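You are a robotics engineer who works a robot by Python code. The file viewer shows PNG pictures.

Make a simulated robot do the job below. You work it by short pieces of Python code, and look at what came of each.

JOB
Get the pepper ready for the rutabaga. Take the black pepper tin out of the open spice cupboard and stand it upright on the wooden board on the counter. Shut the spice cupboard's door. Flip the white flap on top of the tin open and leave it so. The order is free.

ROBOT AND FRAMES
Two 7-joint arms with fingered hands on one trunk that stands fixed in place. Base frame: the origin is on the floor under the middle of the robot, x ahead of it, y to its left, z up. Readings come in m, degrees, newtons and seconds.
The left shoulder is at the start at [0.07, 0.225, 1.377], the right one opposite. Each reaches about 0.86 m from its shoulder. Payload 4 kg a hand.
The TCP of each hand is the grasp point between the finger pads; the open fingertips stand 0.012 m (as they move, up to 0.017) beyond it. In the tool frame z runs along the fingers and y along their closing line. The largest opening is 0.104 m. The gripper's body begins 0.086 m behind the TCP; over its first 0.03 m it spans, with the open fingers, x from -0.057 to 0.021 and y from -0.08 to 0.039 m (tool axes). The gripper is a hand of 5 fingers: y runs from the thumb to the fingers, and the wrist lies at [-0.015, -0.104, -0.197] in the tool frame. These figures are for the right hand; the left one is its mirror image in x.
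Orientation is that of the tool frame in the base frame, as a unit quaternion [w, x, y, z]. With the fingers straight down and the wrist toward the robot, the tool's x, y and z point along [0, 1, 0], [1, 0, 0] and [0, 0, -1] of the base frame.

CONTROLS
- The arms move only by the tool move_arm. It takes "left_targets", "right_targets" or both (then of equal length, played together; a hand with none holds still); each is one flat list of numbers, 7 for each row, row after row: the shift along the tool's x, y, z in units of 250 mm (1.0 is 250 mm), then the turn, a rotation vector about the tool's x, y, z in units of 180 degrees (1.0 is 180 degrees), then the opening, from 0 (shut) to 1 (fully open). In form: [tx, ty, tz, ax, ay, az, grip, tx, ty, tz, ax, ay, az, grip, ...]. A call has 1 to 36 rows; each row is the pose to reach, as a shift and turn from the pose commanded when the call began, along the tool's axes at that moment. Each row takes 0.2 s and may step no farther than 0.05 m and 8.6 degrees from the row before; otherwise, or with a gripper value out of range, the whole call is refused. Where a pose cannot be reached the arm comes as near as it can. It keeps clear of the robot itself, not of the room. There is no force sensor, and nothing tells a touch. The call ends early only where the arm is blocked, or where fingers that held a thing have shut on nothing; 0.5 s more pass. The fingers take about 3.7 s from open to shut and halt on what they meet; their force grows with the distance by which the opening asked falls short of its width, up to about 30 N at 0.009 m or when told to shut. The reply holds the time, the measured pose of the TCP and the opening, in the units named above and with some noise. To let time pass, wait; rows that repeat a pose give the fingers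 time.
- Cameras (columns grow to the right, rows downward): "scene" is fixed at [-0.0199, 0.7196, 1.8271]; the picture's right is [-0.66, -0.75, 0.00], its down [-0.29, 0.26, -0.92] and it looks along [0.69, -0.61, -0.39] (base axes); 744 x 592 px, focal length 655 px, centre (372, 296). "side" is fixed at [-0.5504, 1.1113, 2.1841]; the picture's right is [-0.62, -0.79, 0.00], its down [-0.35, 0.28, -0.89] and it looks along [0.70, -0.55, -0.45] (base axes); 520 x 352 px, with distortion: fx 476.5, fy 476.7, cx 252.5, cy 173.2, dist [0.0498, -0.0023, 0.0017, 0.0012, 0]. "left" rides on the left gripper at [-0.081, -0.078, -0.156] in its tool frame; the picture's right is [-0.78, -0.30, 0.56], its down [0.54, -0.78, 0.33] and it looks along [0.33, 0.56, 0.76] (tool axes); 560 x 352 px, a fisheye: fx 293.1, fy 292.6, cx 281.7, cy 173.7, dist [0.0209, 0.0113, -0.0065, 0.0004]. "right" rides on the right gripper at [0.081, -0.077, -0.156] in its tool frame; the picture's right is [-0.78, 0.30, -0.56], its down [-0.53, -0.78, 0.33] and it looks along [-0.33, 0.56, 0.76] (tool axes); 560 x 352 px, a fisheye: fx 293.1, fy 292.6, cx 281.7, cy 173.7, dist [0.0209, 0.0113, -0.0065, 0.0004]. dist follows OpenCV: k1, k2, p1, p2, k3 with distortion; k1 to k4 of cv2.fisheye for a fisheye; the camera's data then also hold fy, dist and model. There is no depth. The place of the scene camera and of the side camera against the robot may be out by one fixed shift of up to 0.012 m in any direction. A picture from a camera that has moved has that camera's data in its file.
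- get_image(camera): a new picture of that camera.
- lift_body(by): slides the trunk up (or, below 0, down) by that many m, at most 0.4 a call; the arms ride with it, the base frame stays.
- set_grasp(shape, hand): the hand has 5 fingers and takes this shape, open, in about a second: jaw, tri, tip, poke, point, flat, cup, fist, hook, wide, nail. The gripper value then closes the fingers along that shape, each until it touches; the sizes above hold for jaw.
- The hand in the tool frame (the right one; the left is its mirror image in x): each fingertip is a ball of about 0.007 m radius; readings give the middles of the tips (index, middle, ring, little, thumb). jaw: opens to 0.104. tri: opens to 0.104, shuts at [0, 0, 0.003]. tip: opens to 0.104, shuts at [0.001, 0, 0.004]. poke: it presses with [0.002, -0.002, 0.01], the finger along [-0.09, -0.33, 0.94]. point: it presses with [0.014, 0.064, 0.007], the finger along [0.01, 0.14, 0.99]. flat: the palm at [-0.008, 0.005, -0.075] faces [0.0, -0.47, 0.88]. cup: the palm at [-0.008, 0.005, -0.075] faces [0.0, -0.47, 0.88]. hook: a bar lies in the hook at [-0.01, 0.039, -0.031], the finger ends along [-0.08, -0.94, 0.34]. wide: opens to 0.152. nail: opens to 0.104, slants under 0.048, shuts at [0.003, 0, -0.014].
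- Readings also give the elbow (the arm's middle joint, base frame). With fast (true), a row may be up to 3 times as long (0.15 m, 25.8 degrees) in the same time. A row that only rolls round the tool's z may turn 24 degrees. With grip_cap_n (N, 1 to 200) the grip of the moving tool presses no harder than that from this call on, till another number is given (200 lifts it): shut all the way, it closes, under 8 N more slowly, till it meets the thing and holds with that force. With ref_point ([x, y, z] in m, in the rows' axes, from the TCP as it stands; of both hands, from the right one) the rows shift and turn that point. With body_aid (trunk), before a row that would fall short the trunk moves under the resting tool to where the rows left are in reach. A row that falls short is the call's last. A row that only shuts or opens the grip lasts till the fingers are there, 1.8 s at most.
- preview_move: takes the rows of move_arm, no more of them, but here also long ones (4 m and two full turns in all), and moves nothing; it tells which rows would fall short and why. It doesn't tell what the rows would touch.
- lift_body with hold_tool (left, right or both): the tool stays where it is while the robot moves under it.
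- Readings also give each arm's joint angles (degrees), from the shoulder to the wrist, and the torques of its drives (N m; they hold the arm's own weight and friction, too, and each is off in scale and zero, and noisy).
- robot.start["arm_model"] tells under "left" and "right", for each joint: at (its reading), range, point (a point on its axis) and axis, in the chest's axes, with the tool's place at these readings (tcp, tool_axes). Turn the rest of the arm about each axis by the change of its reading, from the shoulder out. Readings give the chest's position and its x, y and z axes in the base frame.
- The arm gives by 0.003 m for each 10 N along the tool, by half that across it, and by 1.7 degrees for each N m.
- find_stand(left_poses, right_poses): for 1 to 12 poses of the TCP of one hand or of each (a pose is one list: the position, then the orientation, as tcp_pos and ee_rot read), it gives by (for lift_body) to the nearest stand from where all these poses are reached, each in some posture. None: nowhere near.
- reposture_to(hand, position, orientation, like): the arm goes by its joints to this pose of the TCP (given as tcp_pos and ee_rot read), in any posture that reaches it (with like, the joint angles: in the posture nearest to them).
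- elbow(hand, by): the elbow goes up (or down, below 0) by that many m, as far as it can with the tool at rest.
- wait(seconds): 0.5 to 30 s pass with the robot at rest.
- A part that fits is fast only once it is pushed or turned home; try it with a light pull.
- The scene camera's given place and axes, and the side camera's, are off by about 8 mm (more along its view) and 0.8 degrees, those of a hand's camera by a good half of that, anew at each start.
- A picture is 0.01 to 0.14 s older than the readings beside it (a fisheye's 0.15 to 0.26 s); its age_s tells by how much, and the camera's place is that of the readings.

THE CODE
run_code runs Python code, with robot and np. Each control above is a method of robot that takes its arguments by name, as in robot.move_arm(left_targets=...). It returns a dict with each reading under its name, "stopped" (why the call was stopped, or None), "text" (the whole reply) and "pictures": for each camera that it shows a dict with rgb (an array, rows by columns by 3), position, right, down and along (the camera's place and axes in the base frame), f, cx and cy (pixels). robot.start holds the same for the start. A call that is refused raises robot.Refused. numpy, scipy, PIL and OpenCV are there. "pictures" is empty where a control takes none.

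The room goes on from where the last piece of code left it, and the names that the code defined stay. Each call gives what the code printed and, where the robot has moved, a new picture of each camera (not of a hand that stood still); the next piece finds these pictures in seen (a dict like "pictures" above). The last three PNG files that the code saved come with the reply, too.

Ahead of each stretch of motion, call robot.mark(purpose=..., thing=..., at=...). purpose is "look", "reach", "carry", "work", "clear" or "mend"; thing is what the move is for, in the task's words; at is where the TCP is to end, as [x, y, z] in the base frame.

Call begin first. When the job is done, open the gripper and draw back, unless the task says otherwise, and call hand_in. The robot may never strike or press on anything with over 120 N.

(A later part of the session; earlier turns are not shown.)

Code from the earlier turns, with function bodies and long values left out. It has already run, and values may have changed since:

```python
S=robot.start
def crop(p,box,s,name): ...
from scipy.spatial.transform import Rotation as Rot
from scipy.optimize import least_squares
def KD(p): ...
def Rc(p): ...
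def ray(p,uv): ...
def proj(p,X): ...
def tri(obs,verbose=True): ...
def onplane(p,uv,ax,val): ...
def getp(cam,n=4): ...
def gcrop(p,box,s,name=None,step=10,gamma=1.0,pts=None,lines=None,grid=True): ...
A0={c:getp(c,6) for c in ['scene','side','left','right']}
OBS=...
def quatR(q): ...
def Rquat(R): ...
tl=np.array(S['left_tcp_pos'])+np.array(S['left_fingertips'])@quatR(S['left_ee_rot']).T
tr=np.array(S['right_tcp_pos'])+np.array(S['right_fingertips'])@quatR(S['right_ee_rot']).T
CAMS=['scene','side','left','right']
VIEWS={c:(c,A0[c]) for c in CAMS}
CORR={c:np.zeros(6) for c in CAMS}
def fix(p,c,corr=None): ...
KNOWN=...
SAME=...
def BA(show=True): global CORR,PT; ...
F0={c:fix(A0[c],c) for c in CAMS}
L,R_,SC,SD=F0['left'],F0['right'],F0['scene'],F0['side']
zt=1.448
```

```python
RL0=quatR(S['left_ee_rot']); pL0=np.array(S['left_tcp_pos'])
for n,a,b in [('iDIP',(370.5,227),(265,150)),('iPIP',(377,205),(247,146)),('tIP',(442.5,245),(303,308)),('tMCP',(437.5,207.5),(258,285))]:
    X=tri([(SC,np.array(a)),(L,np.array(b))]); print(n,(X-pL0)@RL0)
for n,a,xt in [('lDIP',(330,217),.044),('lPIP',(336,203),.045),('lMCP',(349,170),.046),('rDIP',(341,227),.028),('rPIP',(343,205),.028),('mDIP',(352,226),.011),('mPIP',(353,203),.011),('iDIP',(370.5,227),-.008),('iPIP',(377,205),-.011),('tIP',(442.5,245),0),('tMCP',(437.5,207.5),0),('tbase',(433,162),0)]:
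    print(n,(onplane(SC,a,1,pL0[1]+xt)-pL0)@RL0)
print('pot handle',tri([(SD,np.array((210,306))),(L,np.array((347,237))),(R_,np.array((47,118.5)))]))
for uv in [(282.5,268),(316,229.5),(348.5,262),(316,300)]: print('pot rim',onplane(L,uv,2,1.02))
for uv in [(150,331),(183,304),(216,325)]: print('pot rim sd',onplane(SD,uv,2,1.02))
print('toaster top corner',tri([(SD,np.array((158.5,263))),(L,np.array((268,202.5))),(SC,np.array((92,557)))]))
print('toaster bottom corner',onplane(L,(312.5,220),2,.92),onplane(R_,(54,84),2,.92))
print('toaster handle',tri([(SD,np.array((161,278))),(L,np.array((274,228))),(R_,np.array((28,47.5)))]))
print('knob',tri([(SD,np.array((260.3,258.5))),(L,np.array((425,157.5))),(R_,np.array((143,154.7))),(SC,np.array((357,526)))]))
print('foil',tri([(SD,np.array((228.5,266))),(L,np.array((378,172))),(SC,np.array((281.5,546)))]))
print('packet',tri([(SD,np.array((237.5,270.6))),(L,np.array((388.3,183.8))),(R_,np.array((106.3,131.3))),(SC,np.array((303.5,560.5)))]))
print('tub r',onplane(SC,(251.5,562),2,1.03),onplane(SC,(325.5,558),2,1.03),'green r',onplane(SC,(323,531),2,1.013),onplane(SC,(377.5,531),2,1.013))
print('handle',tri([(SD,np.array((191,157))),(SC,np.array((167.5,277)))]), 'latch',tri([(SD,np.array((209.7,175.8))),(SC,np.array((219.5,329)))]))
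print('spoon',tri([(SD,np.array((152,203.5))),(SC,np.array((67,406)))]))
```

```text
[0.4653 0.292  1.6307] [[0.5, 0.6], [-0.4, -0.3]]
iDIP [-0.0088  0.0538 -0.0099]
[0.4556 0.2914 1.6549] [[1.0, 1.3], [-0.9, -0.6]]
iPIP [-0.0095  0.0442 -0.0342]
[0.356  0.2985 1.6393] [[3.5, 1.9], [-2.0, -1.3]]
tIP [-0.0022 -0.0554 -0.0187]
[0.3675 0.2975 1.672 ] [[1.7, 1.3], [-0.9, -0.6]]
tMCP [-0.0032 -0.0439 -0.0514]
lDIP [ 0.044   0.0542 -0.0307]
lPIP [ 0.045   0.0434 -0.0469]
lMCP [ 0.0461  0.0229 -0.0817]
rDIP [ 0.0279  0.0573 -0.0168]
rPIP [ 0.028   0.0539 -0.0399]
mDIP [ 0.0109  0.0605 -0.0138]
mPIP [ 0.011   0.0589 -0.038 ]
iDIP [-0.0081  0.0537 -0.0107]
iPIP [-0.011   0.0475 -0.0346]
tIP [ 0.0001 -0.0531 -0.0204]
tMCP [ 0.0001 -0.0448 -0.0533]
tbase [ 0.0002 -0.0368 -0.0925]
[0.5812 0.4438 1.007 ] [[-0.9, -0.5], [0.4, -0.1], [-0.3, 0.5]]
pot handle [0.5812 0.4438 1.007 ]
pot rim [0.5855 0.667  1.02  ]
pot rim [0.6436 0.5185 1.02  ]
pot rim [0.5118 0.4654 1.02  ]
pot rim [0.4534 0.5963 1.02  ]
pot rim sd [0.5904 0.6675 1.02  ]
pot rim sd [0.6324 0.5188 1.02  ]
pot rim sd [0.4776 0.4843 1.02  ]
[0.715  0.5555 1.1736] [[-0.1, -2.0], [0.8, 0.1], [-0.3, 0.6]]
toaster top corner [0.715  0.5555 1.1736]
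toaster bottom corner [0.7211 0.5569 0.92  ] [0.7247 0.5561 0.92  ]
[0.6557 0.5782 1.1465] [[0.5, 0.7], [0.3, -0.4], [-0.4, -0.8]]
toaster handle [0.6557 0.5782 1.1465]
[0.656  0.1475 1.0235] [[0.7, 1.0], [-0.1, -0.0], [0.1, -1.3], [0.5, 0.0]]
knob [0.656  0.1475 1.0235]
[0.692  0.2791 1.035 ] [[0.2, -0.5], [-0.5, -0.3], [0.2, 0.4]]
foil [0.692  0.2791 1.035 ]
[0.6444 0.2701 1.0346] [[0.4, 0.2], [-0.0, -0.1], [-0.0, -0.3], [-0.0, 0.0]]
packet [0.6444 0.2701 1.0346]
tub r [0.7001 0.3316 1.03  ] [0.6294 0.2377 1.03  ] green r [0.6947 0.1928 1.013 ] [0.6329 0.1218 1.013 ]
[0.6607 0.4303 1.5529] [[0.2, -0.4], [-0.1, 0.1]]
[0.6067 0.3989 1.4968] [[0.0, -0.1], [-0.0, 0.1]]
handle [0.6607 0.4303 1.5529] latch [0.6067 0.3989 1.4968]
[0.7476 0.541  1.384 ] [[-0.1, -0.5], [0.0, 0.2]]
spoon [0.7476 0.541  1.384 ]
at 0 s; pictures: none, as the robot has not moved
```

```python
AM=S['arm_model']
def fk(h,q,cz=1.377):
    m=AM[h]; R=np.eye(3); t=np.zeros(3); pts=[]
    for i in range(7):
        p=np.array(m['point'][i]); a=np.array(m['axis'][i]); a=a/np.linalg.norm(a)
        pts.append(R@p+t)
        th=np.radians(q[i]-m['at'][i]); K=np.array([[0,-a[2],a[1]],[a[2],0,-a[0]],[-a[1],a[0],0]])
        Ri=np.eye(3)+np.sin(th)*K+(1-np.cos(th))*K@K
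        t=t+R@(p-Ri@p); R=R@Ri
    o=np.array([0,0,cz]); T=np.array(m['tool_axes']).T
    return R@np.array(m['tcp'])+t+o,R@T,np.array(pts)+o
def ik(h,p,R,q0,cz=1.377,w=2e-5):
    rg=np.array(AM[h]['range'],float); q0=np.clip(q0,rg[:,0]+.01,rg[:,1]-.01)
    def f(q):
        a,B,_=fk(h,q,cz); return np.r_[a-p,.2*Rot.from_matrix(B@R.T).as_rotvec(),w*(q-q0)]
    o=least_squares(f,q0,bounds=(rg[:,0],rg[:,1]),max_nfev=60); return o.x,np.linalg.norm(o.fun[:6])
Rz=lambda a:Rot.from_euler('z',a,degrees=True).as_matrix()
Ry=lambda a:Rot.from_euler('y',a,degrees=True).as_matrix()
Rx=lambda a:Rot.from_euler('x',a,degrees=True).as_matrix()
RH=np.array([[0,0,-1],[0,1,0],[1,0,0.]]).T
def RLg(yaw,pitch): return Rz(yaw)@Ry(pitch)@RH
def seg(a,b,r1,r2=None,n=5): return [np.r_[p,r] for p,r in zip(np.linspace(a,b,n),np.linspace(r1,r2 or r1,n))]
def handS(h,op=.104):
    d=(.104-op)/2; s=[]; nm=[]
    def add(n,l): s.extend(l); nm.extend([n]*len(l))
    F={'index':[(-.006,.059-d,.003),(-.008,.054-.7*d,-.011),(-.011,.047-.35*d,-.035),(-.012,.025,-.075)],
       'middle':[(.011,.059-d,.004),(.011,.061-.7*d,-.014),(.011,.060-.35*d,-.038),(.009,.028,-.077)],
       'ring':[(.028,.06-d,0),(.028,.058-.7*d,-.017),(.028,.055-.35*d,-.04),(.028,.026,-.079)],
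       'little':[(.043,.057-d,-.019),(.044,.054-.7*d,-.031),(.045,.044-.35*d,-.047),(.046,.023,-.082)]}
    for n,P in F.items():
        P=np.array(P); add(n,seg(P[0],P[1],.007,.008,3)+seg(P[1],P[2],.008,.0095,4)+seg(P[2],P[3],.0095,.012,5))
    P=np.array([(0,-.06+d,.002),(0,-.054+.8*d,-.02),(0,-.045+.45*d,-.053),(0,-.037,-.093)])
    add('thumb',seg(P[0],P[1],.0075,.009,4)+seg(P[1],P[2],.009,.01,5)+seg(P[2],P[3],.011,.015,5))
    for x in (-.008,.008,.026,.042): add('palm',seg(np.array([x,.02,-.08]),np.array([x*.7+.005,-.035,-.113]),.015,.018,6))
    add('wrist',seg(np.array([.015,-.06,-.139]),np.array([.015,-.104,-.197]),.039,.041,4))
    add('cam',[np.r_[np.array([-.081,-.078,-.156])-.014*np.array([.33,.56,.76]),.026]]+seg(np.array([-.07,-.09,-.17]),np.array([-.02,-.08,-.165]),.012,n=3))
    s=np.array(s)
    if h=='right': s[:,0]*=-1
    return s,nm
def sbox(P,lo,hi):
    lo=np.array(lo);hi=np.array(hi); q=np.abs(P-(lo+hi)/2)-(hi-lo)/2
    return np.linalg.norm(np.maximum(q,0),axis=1)+np.minimum(q.max(1),0)
def scyl(P,c,r,z0,z1):
    q=np.c_[np.linalg.norm(P[:,:2]-c,axis=1)-r,np.abs(P[:,2]-(z0+z1)/2)-(z1-z0)/2]
    return np.linalg.norm(np.maximum(q,0),axis=1)+np.minimum(q.max(1),0)
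HINGE=np.array([.724,.254,0]); DOOR=149.5
def sdoor(P,a=None):
    Q=(P-HINGE)@Rz(-(DOOR if a is None else a)); return sbox(Q,[-.002,-.217,1.33],[.02,0,2.2])
ENV={'tub':lambda P:scyl(P,(.665,.285),.06,.9,1.04),'green':lambda P:scyl(P,(.663,.157),.047,.9,1.025),'blue':lambda P:scyl(P,(.566,.249),.032,.9,.985),
'pot':lambda P:scyl(P,(.55,.565),.108,.9,1.025),'pothandle':lambda P:scyl(P,(.581,.444),.04,.99,1.015),
'toaster':lambda P:sbox(P,[.71,.553,.9],[1.05,1.1,1.178]),'thandle':lambda P:sbox(P,[.645,.565,1.12],[.72,.95,1.165]),'crock':lambda P:scyl(P,(.82,.64),.13,1.17,1.39),
'counter':lambda P:sbox(P,[.41,-.7,0],[1.05,1.2,.915]),'board':lambda P:sbox(P,[.74,.066,.9],[.993,.421,.928]),
'cfloor':lambda P:sbox(P,[.7355,.018,1.316],[1.05,.268,1.342]),'stileL':lambda P:sbox(P,[.7355,.243,1.316],[.755,.268,2.2]),'wallL':lambda P:sbox(P,[.755,.249,1.316],[1.05,.268,2.2]),
'stileR':lambda P:sbox(P,[.7355,.018,1.316],[1.05,.0425,2.2]),'catch':lambda P:sbox(P,[.74,.04,1.48],[.76,.066,1.522]),'shelf':lambda P:sbox(P,[.758,.03,1.548],[1.05,.25,1.568]),
'salt':lambda P:scyl(P,(.816,.083),.03,1.34,1.482),'hood':lambda P:np.minimum(sbox(P,[.5,-.7,1.455],[1.05,-.06,1.56]),sbox(P,[.6,-.7,1.455],[1.05,.018,1.66])),'upper':lambda P:sbox(P,[.70,-.7,1.6],[1.05,.018,2.3]),'door':sdoor}
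def bodyS(h,p,R,op=.104,pts=None):
    s,nm=handS(h,op); s=np.c_[s[:,:3]@R.T+p,s[:,3]]
    if pts is not None:
        a=seg(pts[5],pts[3],.039,.046,9)+[np.r_[pts[3],.055]]+seg(pts[3],pts[1],.05,.055,7)
        s=np.r_[s,np.array(a)]; nm=nm+['fore']*9+['elbow']+['upperarm']*7
    return s,nm
def clear(s,nm,k=3,skip=()):
    o=[]
    for n,f in ENV.items():
        if n in skip: continue
        d=f(s[:,:3])-s[:,3]; i=d.argmin(); o.append((round(float(d[i]),4),n,nm[i]))
    return sorted(o)[:k]
for pit in (20,25,30,35,40):
  for yaw in (3,7):
    print(pit,yaw,clear(*bodyS('left',np.array([.815,.183,1.41]),RLg(yaw,pit),.094),k=5))
for pit in (25,30,35):
    out=[]
    for x in np.arange(.78,.9,.02):
      for y in np.arange(.12,.38,.02):
        for yaw in range(-80,20,10):
            R=RLg(yaw,pit); p=np.array([x,y,.928+.068]); w=p+R@[.015,-.104,-.197]
            sh=np.array([.07,.225,1.22]); D=np.linalg.norm(w-sh)
            if D>.615: continue
            pts=np.array([sh,sh,sh,(sh+w)/2,w,w])
            c=clear(*bodyS('left',p,R,.09,pts),k=2,skip=('board','counter')); out.append((c[0][0],round(x,2),round(y,2),yaw,round(D,3),c))
    out.sort(reverse=True); print(pit); [print(o) for o in out[:6]]
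```

```text
20 3 [(0.0004, 'wallL', 'middle'), (0.0042, 'stileL', 'ring'), (0.0078, 'salt', 'thumb'), (0.0102, 'hood', 'wrist'), (0.0271, 'cfloor', 'little')]
20 7 [(-0.0024, 'hood', 'wrist'), (0.003, 'wallL', 'middle'), (0.005, 'stileL', 'ring'), (0.0085, 'salt', 'thumb'), (0.0248, 'catch', 'cam')]
25 3 [(0.0004, 'wallL', 'middle'), (0.0036, 'stileL', 'ring'), (0.0078, 'salt', 'thumb'), (0.0105, 'hood', 'wrist'), (0.0272, 'shelf', 'cam')]
25 7 [(-0.0018, 'hood', 'wrist'), (0.003, 'wallL', 'middle'), (0.0047, 'stileL', 'ring'), (0.0085, 'salt', 'thumb'), (0.0205, 'shelf', 'cam')]
30 3 [(0.0003, 'wallL', 'middle'), (0.0032, 'stileL', 'ring'), (0.0078, 'salt', 'thumb'), (0.0108, 'hood', 'wrist'), (0.0139, 'shelf', 'cam')]
30 7 [(-0.0009, 'hood', 'wrist'), (0.0031, 'wallL', 'middle'), (0.0046, 'stileL', 'ring'), (0.0073, 'shelf', 'cam'), (0.0085, 'salt', 'thumb')]
35 3 [(0.0003, 'wallL', 'middle'), (0.0009, 'shelf', 'cam'), (0.0031, 'stileL', 'ring'), (0.0078, 'salt', 'thumb'), (0.0112, 'hood', 'wrist')]
35 7 [(-0.0052, 'shelf', 'cam'), (0.0001, 'hood', 'wrist'), (0.0031, 'wallL', 'middle'), (0.0045, 'stileL', 'ring'), (0.0085, 'salt', 'thumb')]
40 3 [(-0.0076, 'shelf', 'cam'), (0.0002, 'wallL', 'middle'), (0.0032, 'stileL', 'ring'), (0.0078, 'salt', 'thumb'), (0.0117, 'hood', 'wrist')]
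40 7 [(-0.0106, 'shelf', 'cam'), (0.0012, 'hood', 'wrist'), (0.0031, 'wallL', 'middle'), (0.0046, 'stileL', 'ring'), (0.0086, 'salt', 'thumb')]
25
(0.0159, np.float64(0.84), np.float64(0.36), -40, np.float64(0.608), [(0.0159, 'tub', 'wrist'), (0.0167, 'pothandle', 'wrist')])
(0.0115, np.float64(0.82), np.float64(0.36), -40, np.float64(0.589), [(0.0115, 'pothandle', 'wrist'), (0.0155, 'tub', 'wrist')])
(0.0106, np.float64(0.82), np.float64(0.34), -50, np.float64(0.603), [(0.0106, 'pothandle', 'wrist'), (0.0212, 'tub', 'wrist')])
(0.0086, np.float64(0.82), np.float64(0.36), -50, np.float64(0.61), [(0.0086, 'pothandle', 'wrist'), (0.0164, 'pot', 'wrist')])
(0.0078, np.float64(0.8), np.float64(0.32), -60, np.float64(0.604), [(0.0078, 'pothandle', 'wrist'), (0.0191, 'tub', 'thumb')])
(0.0058, np.float64(0.8), np.float64(0.34), -60, np.float64(0.611), [(0.0058, 'pothandle', 'wrist'), (0.0078, 'pot', 'wrist')])
30
(0.0236, np.float64(0.82), np.float64(0.36), -50, np.float64(0.608), [(0.0236, 'pothandle', 'wrist'), (0.0326, 'pot', 'wrist')])
(0.0205, np.float64(0.8), np.float64(0.34), -60, np.float64(0.608), [(0.0205, 'pothandle', 'wrist'), (0.0248, 'pot', 'wrist')])
(0.0198, np.float64(0.82), np.float64(0.34), -50, np.float64(0.602), [(0.0198, 'tub', 'wrist'), (0.0274, 'pothandle', 'wrist')])
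(0.0193, np.float64(0.8), np.float64(0.32), -60, np.float64(0.601), [(0.0193, 'tub', 'thumb'), (0.0228, 'pothandle', 'wrist')])
(0.0174, np.float64(0.8), np.float64(0.36), -50, np.float64(0.59), [(0.0174, 'pothandle', 'wrist'), (0.0274, 'pot', 'wrist')])
(0.017, np.float64(0.8), np.float64(0.34), -50, np.float64(0.583), [(0.017, 'tub', 'wrist'), (0.02, 'pothandle', 'wrist')])
35
(0.0384, np.float64(0.82), np.float64(0.36), -50, np.float64(0.608), [(0.0384, 'tub', 'wrist'), (0.0386, 'pothandle', 'wrist')])
(0.0337, np.float64(0.8), np.float64(0.36), -60, np.float64(0.613), [(0.0337, 'pot', 'wrist'), (0.034, 'tub', 'thumb')])
(0.0306, np.float64(0.8), np.float64(0.36), -50, np.float64(0.589), [(0.0306, 'pothandle', 'wrist'), (0.0349, 'tub', 'thumb')])
(0.0262, np.float64(0.8), np.float64(0.34), -60, np.float64(0.606), [(0.0262, 'tub', 'thumb'), (0.035, 'pothandle', 'wrist')])
(0.0202, np.float64(0.82), np.float64(0.34), -50, np.float64(0.602), [(0.0202, 'tub', 'wrist'), (0.0427, 'pothandle', 'wrist')])
(0.0201, np.float64(0.84), np.float64(0.36), -40, np.float64(0.609), [(0.0201, 'tub', 'wrist'), (0.0511, 'pothandle', 'wrist')])
at 0 s; pictures: none, as the robot has not moved
```

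```python
print([onplane(R_,uv,2,1.46) for uv in [(268,191.5),(270,140),(272.5,100),(274.5,66)]])
def shood(P):
    n=np.array([-.088,.23,0]); n=n/np.linalg.norm(n)
    return np.maximum(sbox(P,[.5,-.7,1.455],[1.05,.018,1.64]),(P-[.505,-.065,0])@n)
ENV['hood']=shood
RD=np.array([[0,1,0],[1,0,0],[0,0,-1.]]).T
CMD={'left':[np.array([.411,.3004,1.6207]),RD.copy(),1.0],'right':[np.array([.373,-.0115,1.6484]),RD.copy(),1.0]}
LAST=S
def rows(h,W):
    p0,R0,_=CMD[h]; o=[]
    for p,R,g in W: o+=list(R0.T@(np.array(p)-p0)/.25)+list(Rot.from_matrix(R0.T@R).as_rotvec()/np.pi)+[g]
    return [float(v) for v in o]
def slerp(A,B,t): return A@Rot.from_rotvec(t*Rot.from_matrix(A.T@B).as_rotvec()).as_matrix()
def ease(t,a=.25):
    v=1/(1-a)
    return v*t*t/(2*a) if t<a else (1-v*(1-t)**2/(2*a) if t>1-a else v*(t-a/2))
def bez(P,t):
    P=np.array(P,float)
    while len(P)>1: P=(1-t)*P[:-1]+t*P[1:]
    return P[0]
def path(a,b,n,via=(),e=True):
    o=[]
    for i in range(1,n+1):
        t=ease(i/n) if e else i/n
        o.append((bez([a[0],*via,b[0]],t),slerp(a[1],b[1],t),a[2]+(b[2]-a[2])*t))
    return o
def steps(h,W):
    A=[CMD[h]]+list(W)
    return max(np.linalg.norm(a[0]-b[0]) for a,b in zip(A,A[1:])),max(np.degrees(Rot.from_matrix(a[1].T@b[1]).magnitude()) for a,b in zip(A,A[1:]))
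def report(r):
    global LAST; LAST=r
    print('stopped',r['stopped'],'t',r['time_s'],'chest',r['chest position'])
    for h in ('left','right'):
        p=np.array(r[h+'_tcp_pos']); R=quatR(r[h+'_ee_rot'])
        print(h,p,'err',p-CMD[h][0],np.round(np.degrees(Rot.from_matrix(R@CMD[h][1].T).as_rotvec()),2),'open',r[h+'_opening'],'\n  q',r[h+'_joint angles'],'tq',r[h+'_joint torques'],'elbow',r[h+'_elbow'])
def go(left=None,right=None,**kw):
    a={}
    if left: a['left_targets']=rows('left',left)
    if right: a['right_targets']=rows('right',right)
    r=robot.move_arm(**a,**kw)
    if left: CMD['left']=[np.array(left[-1][0]),left[-1][1],left[-1][2]]
    if right: CMD['right']=[np.array(right[-1][0]),right[-1][1],right[-1][2]]
    report(r)
    if r['stopped']: print(r['text'])
    return r
def prev(left=None,right=None):
    a={}
    if left: a['left_targets']=rows('left',left)
    if right: a['right_targets']=rows('right',right)
    print(robot.preview_move(**a)['text'])
def sim(left=None,right=None,q=None,cz=None,every=1,skip=(),hold=None):
    q=dict(q or {h:np.array(LAST[h+'_joint angles']) for h in CMD}); cz=cz or LAST['chest position'][2]
    W={'left':left,'right':right}; n=len(left or right)
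    for i in range(n):
        B={}; txt=''
        for h in W:
            p,R,g=W[h][i] if W[h] else (hold or CMD[h])
            q[h],e=ik(h,p,R,q[h],cz); pts=fk(h,q[h],cz)[2]; B[h]=bodyS(h,p,R,g*.104,pts)
            if W[h]: txt+=f"\n  {h} {np.round(p,3)} q{np.round(q[h]).astype(int)} e{e:.3f} el{np.round(pts[3],2)} {clear(*B[h],k=2,skip=skip)}"
        a,b=B['left'][0],B['right'][0]; D=np.linalg.norm(a[:,None,:3]-b[None,:,:3],axis=2)-a[:,None,3]-b[None,:,3]; j,k=np.unravel_index(D.argmin(),D.shape)
        if i%every==0 or i==n-1: print(i,'self',round(D.min(),3),B['left'][1][j],B['right'][1][k],txt)
    return q
RG=RLg(5,30)
pre=(np.array([.70,.165,1.425]),RG,.96)
W1=path(CMD['left'],pre,18,via=[(.57,.23,1.46)])
print(steps('left',W1)); q1=sim(W1,every=2)
W2=path(pre,(np.array([.815,.183,1.41]),RG,.92),6); q2=sim(W2,q=q1)
prev(W1+W2)
```

```text
[array([ 0.5093, -0.0703,  1.46  ]), array([ 0.5912, -0.0412,  1.46  ]), array([ 0.6686, -0.0154,  1.46  ]), array([0.7487, 0.0119, 1.46  ])]
(np.float64(0.03158283500576991), np.float64(8.028367334461025))
0 self 0.096 cam cam 
  left [0.414 0.299 1.618] q[ -3 136  49  83 123 -92  28] e0.000 el[0.1  0.44 1.63] [(0.1467, 'door', 'little'), (0.2563, 'stileL', 'middle')]
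2 self 0.101 cam cam 
  left [0.434 0.29  1.598] q[ -3 135  47  89 120 -86  38] e0.000 el[0.1  0.45 1.62] [(0.1354, 'door', 'little'), (0.2359, 'stileL', 'index')]
4 self 0.122 cam cam 
  left [0.475 0.272 1.56 ] q[ -4 135  43  99 112 -75  58] e0.000 el[0.1  0.45 1.62] [(0.1146, 'door', 'ring'), (0.1973, 'stileL', 'index')]
6 self 0.13 cam index 
  left [0.519 0.252 1.523] q[ -6 139  39 106 100 -65  85] e0.000 el[0.11 0.43 1.63] [(0.0917, 'door', 'ring'), (0.1577, 'stileL', 'index')]
8 self 0.119 cam index 
  left [0.563 0.231 1.491] q[-12 146  36 109  89 -61 115] e0.000 el[0.14 0.4  1.65] [(0.0677, 'door', 'index'), (0.1228, 'stileL', 'index')]
10 self 0.119 cam index 
  left [0.605 0.211 1.465] q[-29 147  50 107  73 -75 139] e0.000 el[0.22 0.39 1.62] [(0.0462, 'door', 'index'), (0.0918, 'stileL', 'index')]
12 self 0.109 wrist index 
  left [0.646 0.192 1.444] q[ -63  147   85  100   48 -103  146] e0.000 el[0.33 0.39 1.5 ] [(0.0285, 'door', 'index'), (0.0637, 'stileL', 'index')]
14 self 0.115 wrist index 
  left [0.681 0.175 1.431] q[-66 147  83  99  44 -99 159] e0.035 el[0.33 0.39 1.49] [(0.0158, 'door', 'index'), (0.0421, 'stileL', 'index')]
16 self 0.126 wrist index 
  left [0.698 0.166 1.426] q[-66 147  81  98  44 -97 166] e0.054 el[0.33 0.39 1.49] [(0.015, 'door', 'index'), (0.0343, 'stileL', 'index')]
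17 self 0.127 wrist index 
  left [0.7   0.165 1.425] q[-66 147  81  98  44 -96 167] e0.057 el[0.33 0.39 1.49] [(0.0155, 'door', 'index'), (0.0336, 'stileL', 'index')]
0 self 0.134 wrist index 
  left [0.709 0.166 1.424] q[-66 147  80  97  44 -95 167] e0.059 el[0.33 0.39 1.49] [(0.0136, 'door', 'index'), (0.0259, 'stileL', 'index')]
1 self 0.152 wrist index 
  left [0.732 0.17  1.421] q[-66 147  78  94  43 -90 166] e0.065 el[0.33 0.39 1.49] [(0.0087, 'door', 'middle'), (0.0096, 'stileL', 'index')]
2 self 0.172 wrist index 
  left [0.758 0.174 1.418] q[-66 147  76  90  43 -85 165] e0.074 el[0.33 0.39 1.49] [(0.004, 'stileL', 'middle'), (0.0068, 'door', 'middle')]
3 self 0.194 wrist index 
  left [0.783 0.178 1.414] q[-66 147  74  87  43 -79 164] e0.083 el[0.33 0.39 1.49] [(0.0003, 'stileL', 'middle'), (0.0063, 'wallL', 'middle')]
4 self 0.215 wrist index 
  left [0.806 0.182 1.411] q[-66 147  73  84  43 -74 164] e0.093 el[0.33 0.39 1.49] [(0.0008, 'stileL', 'middle'), (0.0028, 'wallL', 'middle')]
5 self 0.223 wrist index 
  left [0.815 0.183 1.41 ] q[-66 147  72  83  43 -73 163] e0.096 el[0.33 0.39 1.49] [(0.0015, 'wallL', 'middle'), (0.0034, 'stileL', 'ring')]
left hand would fall short: row 14, 15, 16, 17, 18, 19, 20, 21, 22, 23, 24 (row 14: joint 1, 2 at its end (1 is at the shoulder); short by 0.025 m and 8.0 degrees; another posture of the arm reaches the last pose; with body_aid the robot looks for a place from which the rows are in reach)
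left fingertips at the last pose, as now bent (base frame): [[0.816, 0.241, 1.414], [0.808, 0.242, 1.399], [0.796, 0.242, 1.386], [0.772, 0.237, 1.383], [0.822, 0.124, 1.41]]
at 0 s; pictures: scene, side
```

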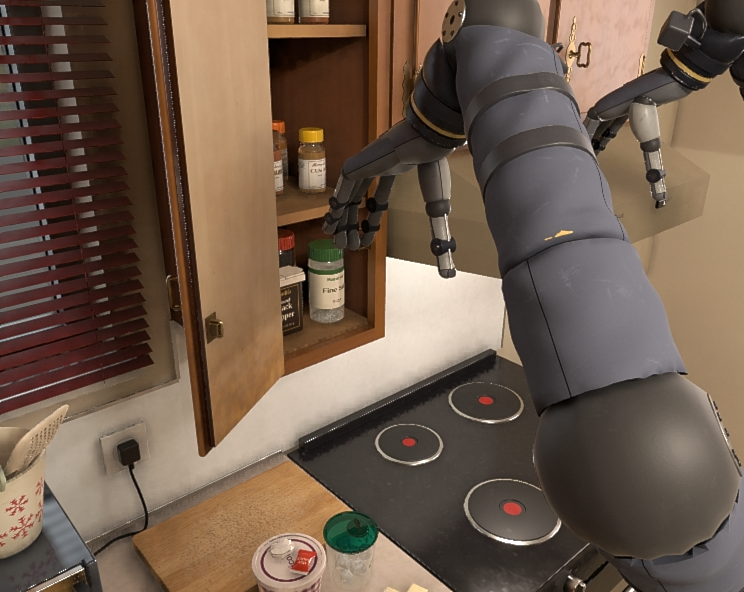

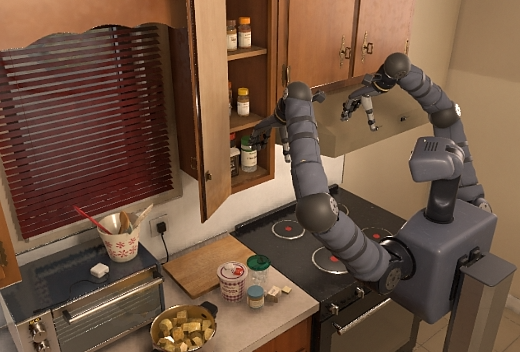

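```python
rng=np.random.default_rng(0)
def sols(h,p,R,cz,n=60):
    rg=np.array(AM[h]['range'],float); o=[]
    for i in range(n):
        q,e=ik(h,p,R,rng.uniform(rg[:,0],rg[:,1]),cz,1e-6)
        if e<1e-3 and all(np.abs(q-a).max()>12 for a in o): o.append(q)
    return sorted(o,key=lambda q:(q[5]>0,q[1]))
def marg(h,q):
    rg=np.array(AM[h]['range'],float); return np.minimum(q-rg[:,0],rg[:,1]-q).min()
for nm,(p,R,cz) in dict(grasp=(np.array([.815,.183,1.41]),RG,1.377),place=(np.array([.815,.35,.996]),RLg(-50,30),1.22)).items():
    print(nm)
    for q in sols('left',p,R,cz): print(np.round(q).astype(int),round(marg('left',q)),np.round(fk('left',q,cz)[2][3],2))
```

```text
grasp
[ 81 -23  18  43 -74 -74 115] 0 [0.38 0.1  1.35]
[ 80 -19   6  43 -63 -79 117] 4 [0.38 0.12 1.34]
[ 80 -13  -9  43 -48 -84 120] 10 [0.39 0.15 1.34]
[ 84  -4 -34  43 -23 -90 129] 19 [0.4  0.19 1.36]
[ 116   -1 -134   43   73  -75  161] 11 [0.37 0.21 1.51]
[ 91   2 -58  43   1 -92 138] 23 [0.4  0.22 1.39]
[ 95   4 -72  43  14 -91 144] 24 [0.4  0.23 1.41]
[ 107    5 -104   43   45  -85  154] 18 [0.39 0.23 1.47]
[102   5 -90  43  31 -88 150] 22 [0.39 0.24 1.44]
[ 80 -20  10  43 113  77 -64] 3 [0.38 0.11 1.34]
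[ 80 -16  -2  43 125  82 -61] 7 [0.39 0.14 1.34]
[ 82  -9 -21  43 143  87 -56] 14 [0.39 0.17 1.35]
[ 110    4 -114   43 -126   82  -23] 27 [0.38 0.23 1.48]
[  96    5  -76   43 -162   91  -35] 2 [0.4  0.23 1.42]
[ 101    5  -88   43 -151   89  -31] 13 [0.39 0.24 1.44]
place
[ 73  -4  82  48  -7 -53 -10] 19 [0.39 0.22 1.12]
[ 62   0  56  48   9 -53   5] 23 [0.37 0.24 1.08]
[ 93   3 136  48 -41 -44 -38] 11 [0.4  0.26 1.23]
[ 56   5  37  48  22 -51  16] 28 [0.35 0.27 1.05]
[ 53  11  23  48  31 -48  24] 34 [0.34 0.29 1.04]
[ 51  19   5  48  43 -43  33] 42 [0.33 0.33 1.04]
[ 52  27 -15  48  55 -36  42] 46 [0.32 0.37 1.05]
[ 54  32 -30  48  63 -31  48] 46 [0.31 0.39 1.07]
[  92   38 -131   48 -116   -7  -56] 16 [0.34 0.41 1.22]
[  89   40 -121   48 -148   -4  -31] 16 [0.33 0.42 1.2 ]
[ 64  40 -61  48  81 -19  57] 46 [0.31 0.42 1.11]
[ 70  42 -76  48  90 -15  58] 46 [0.31 0.43 1.14]
[ 78  42 -95  48 110  -8  52] 46 [0.32 0.43 1.17]
[ 88  -1 120  48 149  48 150] 15 [0.4  0.24 1.2 ]
[ 97   7 147  48 132  40 136] 0 [0.4  0.27 1.24]
[  52   13   18   48 -146   47 -154] 18 [0.33 0.3  1.04]
[  51   23   -6   48 -130   39 -141] 31 [0.32 0.35 1.04]
[  54   31  -25   48 -119   32 -133] 39 [0.31 0.39 1.06]
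[  61   38  -51   48 -105   23 -125] 46 [0.31 0.42 1.1 ]
[  90   39 -127   48   53    6  132] 20 [0.34 0.42 1.21]
[  87   40 -116   48    5    4  172] 0 [0.33 0.43 1.2 ]
[  66   41  -65   48  -97   18 -123] 46 [0.31 0.43 1.12]
[  85   41 -113   48  -13    4 -172] 0 [0.33 0.43 1.19]
[  84   41 -110   48  -28    4 -159] 13 [0.33 0.43 1.19]
[  83   42 -107   48  -43    5 -146] 26 [0.33 0.43 1.18]
[  79   42  -98   48  -65    7 -131] 41 [0.32 0.43 1.17]
[  74   42  -85   48  -82   11 -123] 46 [0.32 0.43 1.15]
at 0 s; pictures: none, as the robot has not moved
```

```python
qL0=np.array(S['left_joint angles']); qR0=np.array(S['right_joint angles'])
def jl(h,qa,qb,cz=1.377,show=False,other=None):
    pa=fk(h,qa,cz)[0]; pb=fk(h,qb,cz)[0]; dev=0; low=9; cl=(9,); sf=9; Ln=0; pp=pa
    oh='right' if h=='left' else 'left'; po,Ro,ptso=fk(oh,other if other is not None else np.array(LAST[oh+'_joint angles']),cz); b=bodyS(oh,po,Ro,.104,ptso)[0]
    for t in np.linspace(0,1,21):
        p,R,pts=fk(h,qa+(qb-qa)*t,cz); u=(pb-pa); s=np.clip((p-pa)@u/(u@u),0,1); dev=max(dev,np.linalg.norm(p-pa-s*u)); low=min(low,p[2]); Ln+=np.linalg.norm(p-pp); pp=p
        B=bodyS(h,p,R,.104,pts); c=clear(*B,k=1)[0]; cl=min(cl,c); a=B[0]
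        d=(np.linalg.norm(a[:,None,:3]-b[None,:,:3],axis=2)-a[:,None,3]-b[None,:,3]).min(); sf=min(sf,d)
        if show: print(round(t,2),np.round(p,3),np.round(pts[3],2),c,round(d,3))
    return round(dev,3),round(low,3),round(Ln,3),cl,round(sf,3)
for p,yaw,pit in [((.62,.2,1.47),-20,35),((.60,.22,1.48),-35,40),((.66,.17,1.44),-8,30),((.55,.25,1.52),-45,50)]:
    print(p,yaw)
    for q3 in (-30,-60,-90,-120):
        q,e=ik('left',np.array(p),RLg(yaw,pit),np.array([60-q3*.5,20,q3,85,-60-q3,-95,130]),w=1e-5)
        print(np.round(q).astype(int),round(e,4),jl('left',qL0,q))
```

```text
(0.62, 0.2, 1.47) -20
[  67   -5   -8  108  -26 -115   75] 0.0 (np.float64(0.403), np.float64(1.297), np.float64(1.007), (-0.0209, 'door', 'index'), np.float64(0.098))
[  86   32  -48  108   27 -115  124] 0.0 (np.float64(0.337), np.float64(1.346), np.float64(0.858), (-0.0174, 'door', 'index'), np.float64(0.098))
[ 107   41  -75  108   46 -103  141] 0.0 (np.float64(0.314), np.float64(1.364), np.float64(0.815), (-0.0104, 'door', 'index'), np.float64(0.098))
[ 130   41 -105  108   59  -88  152] 0.0 (np.float64(0.296), np.float64(1.376), np.float64(0.789), (-0.0021, 'door', 'index'), np.float64(0.098))
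(0.6, 0.22, 1.48) -35
[  77   30  -26  109   29 -115   99] 0.0 (np.float64(0.314), np.float64(1.372), np.float64(0.79), (-0.012, 'door', 'index'), np.float64(0.098))
[  86   40  -40  109   42 -107  110] 0.0 (np.float64(0.297), np.float64(1.388), np.float64(0.754), (-0.0104, 'door', 'index'), np.float64(0.098))
[109  51 -72 109  58 -91 124] 0.0 (np.float64(0.283), np.float64(1.407), np.float64(0.729), (-0.0034, 'door', 'index'), np.float64(0.098))
[ 133   52 -103  109   67  -77  131] 0.0 (np.float64(0.278), np.float64(1.413), np.float64(0.724), (-0.0006, 'door', 'index'), np.float64(0.098))
(0.66, 0.17, 1.44) -8
[  69    6  -30   99  -20 -115  108] 0.0 (np.float64(0.43), np.float64(1.255), np.float64(1.089), (-0.0259, 'door', 'palm'), np.float64(0.098))
[  90   26  -63   99   20 -115  141] 0.0 (np.float64(0.381), np.float64(1.29), np.float64(0.985), (-0.0187, 'door', 'index'), np.float64(0.098))
[ 102   29  -79   99   34 -110  153] 0.0 (np.float64(0.362), np.float64(1.3), np.float64(0.949), (-0.0177, 'door', 'index'), np.float64(0.098))
[ 123   29 -106   99   52  -96  167] 0.0 (np.float64(0.331), np.float64(1.313), np.float64(0.902), (-0.0091, 'door', 'cam'), np.float64(0.098))
(0.55, 0.25, 1.52) -45
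[  93   42  -34  105   56 -115   94] 0.0 (np.float64(0.272), np.float64(1.432), np.float64(0.675), (0.0256, 'door', 'index'), np.float64(0.098))
[  93   42  -34  105   56 -115   94] 0.0 (np.float64(0.272), np.float64(1.432), np.float64(0.675), (0.0256, 'door', 'index'), np.float64(0.098))
[114  55 -66 105  72 -97 103] 0.0 (np.float64(0.257), np.float64(1.449), np.float64(0.648), (0.0287, 'door', 'index'), np.float64(0.098))
[138  57 -97 105  83 -83 106] 0.0 (np.float64(0.255), np.float64(1.453), np.float64(0.65), (0.0312, 'door', 'index'), np.float64(0.098))
at 0 s; pictures: none, as the robot has not moved
```

```python
from scipy.optimize import minimize
import time
def cost(qb,qg,ret=False):
    Ps=[];Rs=[];cl=9
    for t in np.linspace(0,1,9):
        p,R,pts=fk('left',qL0+(qb-qL0)*t); Ps.append(p);Rs.append(R)
        T=np.array([[0,.06,0],[.045,.06,-.01],[0,-.06,0],[-.08,-.08,-.16]])@R.T+p
        cl=min(cl,sdoor(T).min()-.01)
    Ps=np.array(Ps); Ln=np.linalg.norm(np.diff(Ps,axis=0),axis=1).sum()
    ang=lambda A,B:np.arccos(np.clip((np.trace(A.T@B)-1)/2,-1,1))
    An=sum(ang(a,b) for a,b in zip(Rs,Rs[1:]))
    u=Ps[-1]-Ps[0]; s=np.clip((Ps-Ps[0])@u/(u@u),0,1); dev=np.linalg.norm(Ps-Ps[0]-s[:,None]*u,axis=1).max()
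    sink=min(Ps[0,2],Ps[-1,2])-Ps[:,2].min()
    L2=np.linalg.norm(Ps[-1]-pre[0]); A2=ang(Rs[-1],RG)
    c=Ln+L2+.15*(An+A2)+20*max(0,dev-.17)+20*max(0,sink-.035)+20*max(0,.07-cl)+.05*max(0,10-marg('left',qb))+.05*max(0,qb[1]-70)+.0005*np.linalg.norm(qb-qg)
    if ret: return dict(L=Ln,L2=L2,A=np.degrees(An),A2=np.degrees(A2),dev=dev,sink=sink,cl=cl,p=Ps[-1])
    return c
t0=time.time(); RES=[]
for qg in (np.array([115,25,-100,85,48,-98,160.]),np.array([115,25,-100,85,-132,98,-20.])):
    for k in range(3):
        x0=qL0+(qg-qL0)*.65+rng.normal(0,12,7)
        if qg[5]>0: x0[5]=60
        f=lambda q:cost(q,qg)+(.05*max(0,25-q[5]) if qg[5]>0 else 0)
        o=minimize(f,x0,method='Nelder-Mead',options=dict(maxfev=1200,adaptive=True,initial_simplex=np.r_[[x0],x0+20*np.eye(7)]))
        RES.append(o.x); print(round(o.fun,3),np.round(o.x),{k:np.round(v,3).tolist() for k,v in cost(o.x,qg,True).items()},round(time.time()-t0))
```

```text
0.956 [  3.  70.  54. 132.  77. -71.  80.] {'L': 0.16, 'L2': 0.345, 'A': 69.287, 'A2': 60.899, 'dev': 0.028, 'sink': 0.0, 'cl': 0.104, 'p': [0.425, 0.359, 1.501]} 2
0.956 [  3.  70.  54. 132.  77. -71.  80.] {'L': 0.16, 'L2': 0.345, 'A': 69.225, 'A2': 60.936, 'dev': 0.028, 'sink': 0.0, 'cl': 0.104, 'p': [0.425, 0.359, 1.501]} 3
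0.956 [  4.  70.  53. 131.  78. -71.  79.] {'L': 0.16, 'L2': 0.344, 'A': 69.484, 'A2': 61.419, 'dev': 0.028, 'sink': 0.0, 'cl': 0.103, 'p': [0.427, 0.36, 1.503]} 5
1.42 [ 40.  21.  12. 113. 116.  25.  -3.] {'L': 0.205, 'L2': 0.386, 'A': 158.616, 'A2': 95.132, 'dev': 0.022, 'sink': 0.001, 'cl': 0.07, 'p': [0.505, 0.431, 1.625]} 7
1.531 [ 32.   0.  27. 113.  56.  25.  -5.] {'L': 0.388, 'L2': 0.404, 'A': 152.305, 'A2': 81.2, 'dev': 0.084, 'sink': 0.0, 'cl': 0.07, 'p': [0.479, 0.491, 1.514]} 8
1.115 [ 13.  70.   3. 134. 145.  42. -40.] {'L': 0.168, 'L2': 0.269, 'A': 119.985, 'A2': 76.711, 'dev': 0.038, 'sink': 0.0, 'cl': 0.07, 'p': [0.508, 0.321, 1.531]} 10
at 0 s; pictures: none, as the robot has not moved
```

```python
qg=np.array([115,25,-100,85,48,-98,160.]); C=[]
for wq in (0.0005,.0012,.002,.003):
    f=lambda q:cost(q,qg)+wq*np.linalg.norm(q-qg)
    x0=RES[0]
    for k in range(3):
        o=minimize(f,x0,method='Nelder-Mead',options=dict(maxfev=1200,adaptive=True,initial_simplex=np.r_[[x0],x0+15*np.eye(7)])); x0=o.x
    C.append(o.x); print(wq,np.round(o.x),{k:np.round(v,3).tolist() for k,v in cost(o.x,qg,True).items()},jl('left',qL0,o.x)); print(fk('left',o.x)[1].T)
for qb in (C[0],C[2]):
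    p,R,_=fk('left',qb)
    W=path((p,R,1),pre,14); sim(W,q={'left':qb,'right':qR0},every=2)
```

```text
0.0005 [  8.  70.  51. 132.  75. -74.  85.] {'L': 0.165, 'L2': 0.345, 'A': 72.538, 'A2': 57.604, 'dev': 0.031, 'sink': 0.0, 'cl': 0.105, 'p': [0.427, 0.361, 1.504]} (np.float64(0.031), np.float64(1.503), np.float64(0.166), (0.1079, 'door', 'index'), np.float64(0.098))
[[-0.0848  0.5011 -0.8613]
 [ 0.7282  0.6211  0.2897]
 [ 0.6801 -0.6026 -0.4175]]
0.0012 [ 17.  70.  42. 132.  73. -80.  92.] {'L': 0.191, 'L2': 0.339, 'A': 76.961, 'A2': 53.352, 'dev': 0.046, 'sink': 0.001, 'cl': 0.109, 'p': [0.433, 0.358, 1.502]} (np.float64(0.046), np.float64(1.501), np.float64(0.192), (0.1096, 'door', 'index'), np.float64(0.098))
[[-0.1569  0.4239 -0.892 ]
 [ 0.7103  0.676   0.1963]
 [ 0.6862 -0.6028 -0.4071]]
0.002 [  81.   70.  -26.  128.   77. -105.  125.] {'L': 0.419, 'L2': 0.285, 'A': 87.996, 'A2': 42.54, 'dev': 0.17, 'sink': 0.015, 'cl': 0.117, 'p': [0.453, 0.298, 1.473]} (np.float64(0.17), np.float64(1.456), np.float64(0.421), (0.1157, 'door', 'index'), np.float64(0.098))
[[-0.5931  0.1757 -0.7857]
 [ 0.5475  0.8035 -0.2337]
 [ 0.5903 -0.5688 -0.5728]]
0.003 [  82.   70.  -27.  128.   79. -105.  131.] {'L': 0.418, 'L2': 0.283, 'A': 91.368, 'A2': 42.393, 'dev': 0.17, 'sink': 0.014, 'cl': 0.12, 'p': [0.452, 0.294, 1.47]} (np.float64(0.17), np.float64(1.455), np.float64(0.421), (0.1192, 'door', 'index'), np.float64(0.098))
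[[-0.6175  0.0938 -0.781 ]
 [ 0.5115  0.8022 -0.308 ]
 [ 0.5976 -0.5897 -0.5433]]
0 self 0.295 cam cam 
  left [0.431 0.358 1.503] q[  8  71  50 133  74 -74  87] e0.000 el[0.1  0.54 1.29] [(0.1188, 'door', 'middle'), (0.2802, 'stileL', 'index')]
2 self 0.268 cam cam 
  left [0.46  0.337 1.494] q[  6  80  41 136  63 -70 104] e0.000 el[0.09 0.55 1.33] [(0.1012, 'door', 'middle'), (0.2494, 'stileL', 'index')]
4 self 0.238 cam cam 
  left [0.512 0.3   1.479] q[ -9 106  38 135  49 -67 141] e0.000 el[0.1  0.54 1.47] [(0.0799, 'door', 'index'), (0.1973, 'stileL', 'index')]
6 self 0.185 cam index 
  left [0.564 0.263 1.464] q[-24 128  44 128  49 -75 165] e0.000 el[0.17 0.48 1.57] [(0.0583, 'door', 'index'), (0.1456, 'stileL', 'index')]
8 self 0.142 cam index 
  left [0.616 0.226 1.449] q[-40 142  56 115  53 -87 172] e0.000 el[0.25 0.41 1.58] [(0.0384, 'door', 'index'), (0.0968, 'stileL', 'index')]
10 self 0.122 wrist index 
  left [0.667 0.189 1.435] q[ -66  147   83  101   42 -103  164] e0.017 el[0.33 0.39 1.49] [(0.0204, 'door', 'index'), (0.0547, 'stileL', 'index')]
12 self 0.126 wrist index 
  left [0.696 0.168 1.426] q[-66 147  81  98  44 -97 167] e0.052 el[0.33 0.39 1.49] [(0.0141, 'door', 'index'), (0.035, 'stileL', 'index')]
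13 self 0.127 wrist index 
  left [0.7   0.165 1.425] q[-66 147  81  98  44 -96 167] e0.057 el[0.33 0.39 1.49] [(0.0155, 'door', 'index'), (0.0336, 'stileL', 'index')]
0 self 0.239 cam cam 
  left [0.456 0.296 1.472] q[  82   69  -26  128   76 -106  126] e0.000 el[0.2  0.53 1.38] [(0.1274, 'door', 'index'), (0.2459, 'stileL', 'index')]
2 self 0.23 cam cam 
  left [0.483 0.282 1.467] q[  84   62  -33  128   67 -110  130] e0.000 el[0.23 0.51 1.38] [(0.1132, 'door', 'index'), (0.2201, 'stileL', 'index')]
4 self 0.205 cam index 
  left [0.529 0.257 1.458] q[  87   52  -43  124   52 -115  136] e0.000 el[0.28 0.48 1.38] [(0.0895, 'door', 'index'), (0.1763, 'stileL', 'index')]
6 self 0.167 wrist index 
  left [0.576 0.232 1.449] q[  94   45  -58  117   43 -115  143] e0.000 el[0.32 0.44 1.4 ] [(0.0663, 'door', 'index'), (0.1329, 'stileL', 'index')]
8 self 0.124 wrist index 
  left [0.624 0.206 1.44 ] q[  99   36  -71  107   37 -115  150] e0.000 el[0.34 0.4  1.43] [(0.044, 'door', 'index'), (0.092, 'stileL', 'index')]
10 self 0.113 wrist index 
  left [0.67  0.181 1.431] q[ 100   26  -78   93   31 -115  154] e0.000 el[0.37 0.35 1.43] [(0.0228, 'door', 'index'), (0.0534, 'stileL', 'index')]
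12 self 0.125 wrist index 
  left [0.697 0.167 1.426] q[ 100   19  -80   82   28 -114  156] e0.000 el[0.38 0.31 1.43] [(0.0148, 'door', 'index'), (0.0352, 'stileL', 'index')]
13 self 0.127 wrist index 
  left [0.7   0.165 1.425] q[ 100   18  -81   81   27 -114  156] e0.000 el[0.38 0.31 1.43] [(0.0155, 'door', 'index'), (0.0336, 'stileL', 'index')]
at 0 s; pictures: none, as the robot has not moved
```

```python
C=[]
for q1m,q2m in ((35,55),(45,55),(55,55),(55,62),(65,58)):
    f=lambda q:cost(q,qg)+.0007*np.linalg.norm(q-qg)+.05*max(0,q1m-q[0])+.05*max(0,q[1]-q2m)
    x0=np.array([55,55,0,128,70,-98,105.])
    for k in range(3):
        o=minimize(f,x0,method='Nelder-Mead',options=dict(maxfev=1000,adaptive=True,initial_simplex=np.r_[[x0],x0+15*np.eye(7)])); x0=o.x
    C.append(o.x); print(np.round(o.x),{k:np.round(v,3).tolist() for k,v in cost(o.x,qg,True).items()})
    p,R,_=fk('left',o.x); q=o.x
    for i,w in enumerate(path((p,R,1),pre,30,e=False)):
        q,e=ik('left',w[0],w[1],q)
        if i%5==4: print('    ',np.round(q).astype(int),round(e,3))
```

```text
[ 35.  55.  34. 134.  67. -95.  83.] {'L': 0.273, 'L2': 0.336, 'A': 76.356, 'A2': 55.466, 'dev': 0.084, 'sink': 0.008, 'cl': 0.116, 'p': [0.43, 0.354, 1.491]}
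     [ 44  58  11 137  51 -94  99] 0.0
     [  58   51  -13  135   33 -104  109] 0.0
     [  67   40  -29  128   17 -112  115] 0.0
     [  80   37  -50  117   15 -115  130] 0.0
     [  95   30  -72  101   23 -115  148] 0.0
     [  98   18  -78   81   25 -115  154] 0.0
[  45.   55.   26.  134.   67. -103.   88.] {'L': 0.312, 'L2': 0.329, 'A': 76.074, 'A2': 54.151, 'dev': 0.107, 'sink': 0.012, 'cl': 0.121, 'p': [0.428, 0.339, 1.491]}
     [  53   55    5  136   52 -103  101] 0.0
     [  63   48  -15  134   34 -109  109] 0.0
     [  69   39  -30  127   19 -115  115] 0.0
     [  85   38  -56  115   21 -115  135] 0.0
     [  96   30  -73  100   25 -115  149] 0.0
     [  98   18  -78   81   25 -115  154] 0.0
[  55.   55.   12.  130.   67. -105.   93.] {'L': 0.374, 'L2': 0.299, 'A': 76.41, 'A2': 55.174, 'dev': 0.147, 'sink': 0.023, 'cl': 0.104, 'p': [0.449, 0.313, 1.493]}
     [  62   52   -4  132   52 -107  103] 0.0
     [  68   45  -20  129   36 -111  111] 0.0
     [  73   38  -34  123   22 -115  118] 0.0
     [  85   36  -55  113   22 -115  135] 0.0
     [  95   29  -71   99   25 -115  148] 0.0
     [  98   18  -78   81   24 -115  154] 0.0
[  55.   62.   12.  131.   72. -105.   98.] {'L': 0.336, 'L2': 0.318, 'A': 76.492, 'A2': 52.054, 'dev': 0.127, 'sink': 0.013, 'cl': 0.121, 'p': [0.433, 0.324, 1.493]}
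     [  65   58   -7  132   57 -107  108] 0.0
     [  72   49  -23  130   40 -113  116] 0.0
     [  79   43  -41  124   30 -115  126] 0.0
     [  90   38  -60  113   28 -115  139] 0.0
     [  97   30  -74   99   28 -115  150] 0.0
     [  98   18  -78   81   25 -115  154] 0.0
[  65.   58.   -1.  126.   71. -105.  100.] {'L': 0.409, 'L2': 0.283, 'A': 77.296, 'A2': 55.323, 'dev': 0.17, 'sink': 0.027, 'cl': 0.098, 'p': [0.46, 0.295, 1.499]}
     [  70   53  -14  127   56 -108  109] 0.0
     [  75   46  -27  125   41 -112  116] 0.0
     [  79   39  -39  120   28 -115  123] 0.0
     [  88   35  -56  111   25 -115  136] 0.0
     [  95   28  -71   98   26 -115  148] 0.0
     [  98   18  -78   81   24 -115  154] 0.0
at 0 s; pictures: none, as the robot has not moved
```

```python
qb=C[1]; p,R,_=fk('left',qb); R=Rot.from_matrix(R).as_matrix()
robot.mark(purpose='reach',thing='black pepper tin',at=[.815,.183,1.41])
r=robot.reposture_to(hand='left',position=[float(v) for v in p],orientation=[float(v) for v in Rquat(R)],like=[float(v) for v in qb])
CMD['left']=[p,R,1.0]; report(r); print(r['text'])
W1=path(CMD['left'],pre,12); print(steps('left',W1)); prev(W1+W2)
```

```text
stopped None t 2.6 chest [0.0001, -0.0004, 1.3769]
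left [0.4291 0.3389 1.4911] err [ 0.0006 -0.0005 -0.0002] [ 0.03 -0.25 -0.02] open 0.1038 
  q [54.3, 124.3, -26.2, 133.6, 91.1, -30.1, 101.8] tq [0.69, 7.82, 5.24, -3.92, -0.38, 0.87, -0.14] elbow [-0.0656, 0.4994, 1.4967]
right [ 0.3731 -0.0109  1.6481] err [ 0.0001  0.0006 -0.0003] [0. 0. 0.] open 0.1035 
  q [147.3, 11.3, -73.5, 70.3, -76.7, 115.2, -115.0] tq [8.79, 3.24, 3.25, -3.49, -0.83, -0.27, -0.01] elbow [0.2424, -0.271, 1.6535]
time_s: 2.6
left_tcp_pos: [0.4291, 0.3389, 1.4911]
left_ee_rot: [0.496, 0.388, 0.763, -0.145]
left_opening: 0.1038
left_shape: jaw
left_fingertips: [[-0.0058, 0.0578, 0.0029], [0.0109, 0.0594, 0.0037], [0.0281, 0.0604, 0.0001], [0.0439, 0.0571, -0.0188], [-0.0005, -0.0587, 0.0024]]
left_joint angles: [54.3, 124.3, -26.2, 133.6, 91.1, -30.1, 101.8]
left_joint torques: [0.69, 7.82, 5.24, -3.92, -0.38, 0.87, -0.14]
left_elbow: [-0.0656, 0.4994, 1.4967]
right_tcp_pos: [0.3731, -0.0109, 1.6481]
right_ee_rot: [0.0, 0.707, 0.707, 0.0]
right_opening: 0.1035
right_shape: jaw
right_fingertips: [[0.0058, 0.0577, 0.0028], [-0.0114, 0.0588, 0.0037], [-0.0277, 0.0597, -0.0005], [-0.0425, 0.0569, -0.0188], [-0.0004, -0.0596, 0.0017]]
right_joint angles: [147.3, 11.3, -73.5, 70.3, -76.7, 115.2, -115.0]
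right_joint torques: [8.79, 3.24, 3.25, -3.49, -0.83, -0.27, -0.01]
right_elbow: [0.2424, -0.271, 1.6535]
trunk travel left (down, up): [-0.872, 0.068]
chest position: [0.0001, -0.0004, 1.3769]
chest axes: [[1.0, 0.0, -0.0001], [0.0, 1.0, -0.0002], [0.0001, 0.0002, 1.0]]
(np.float64(0.036607503380822595), np.float64(6.016825801213844))
left hand would fall short: row 9, 10, 11, 12, 13, 14, 15, 16, 17, 18 (row 9: joint 1, 2 at its end (1 is at the shoulder); short by 0.008 m and 1.0 degrees; another posture of the arm reaches the last pose; with body_aid the robot looks for a place from which the rows are in reach)
left fingertips at the last pose, as now bent (base frame): [[0.816, 0.241, 1.414], [0.808, 0.242, 1.398], [0.796, 0.242, 1.386], [0.772, 0.236, 1.382], [0.822, 0.124, 1.409]]
at 3 s; pictures: scene, left, side
```

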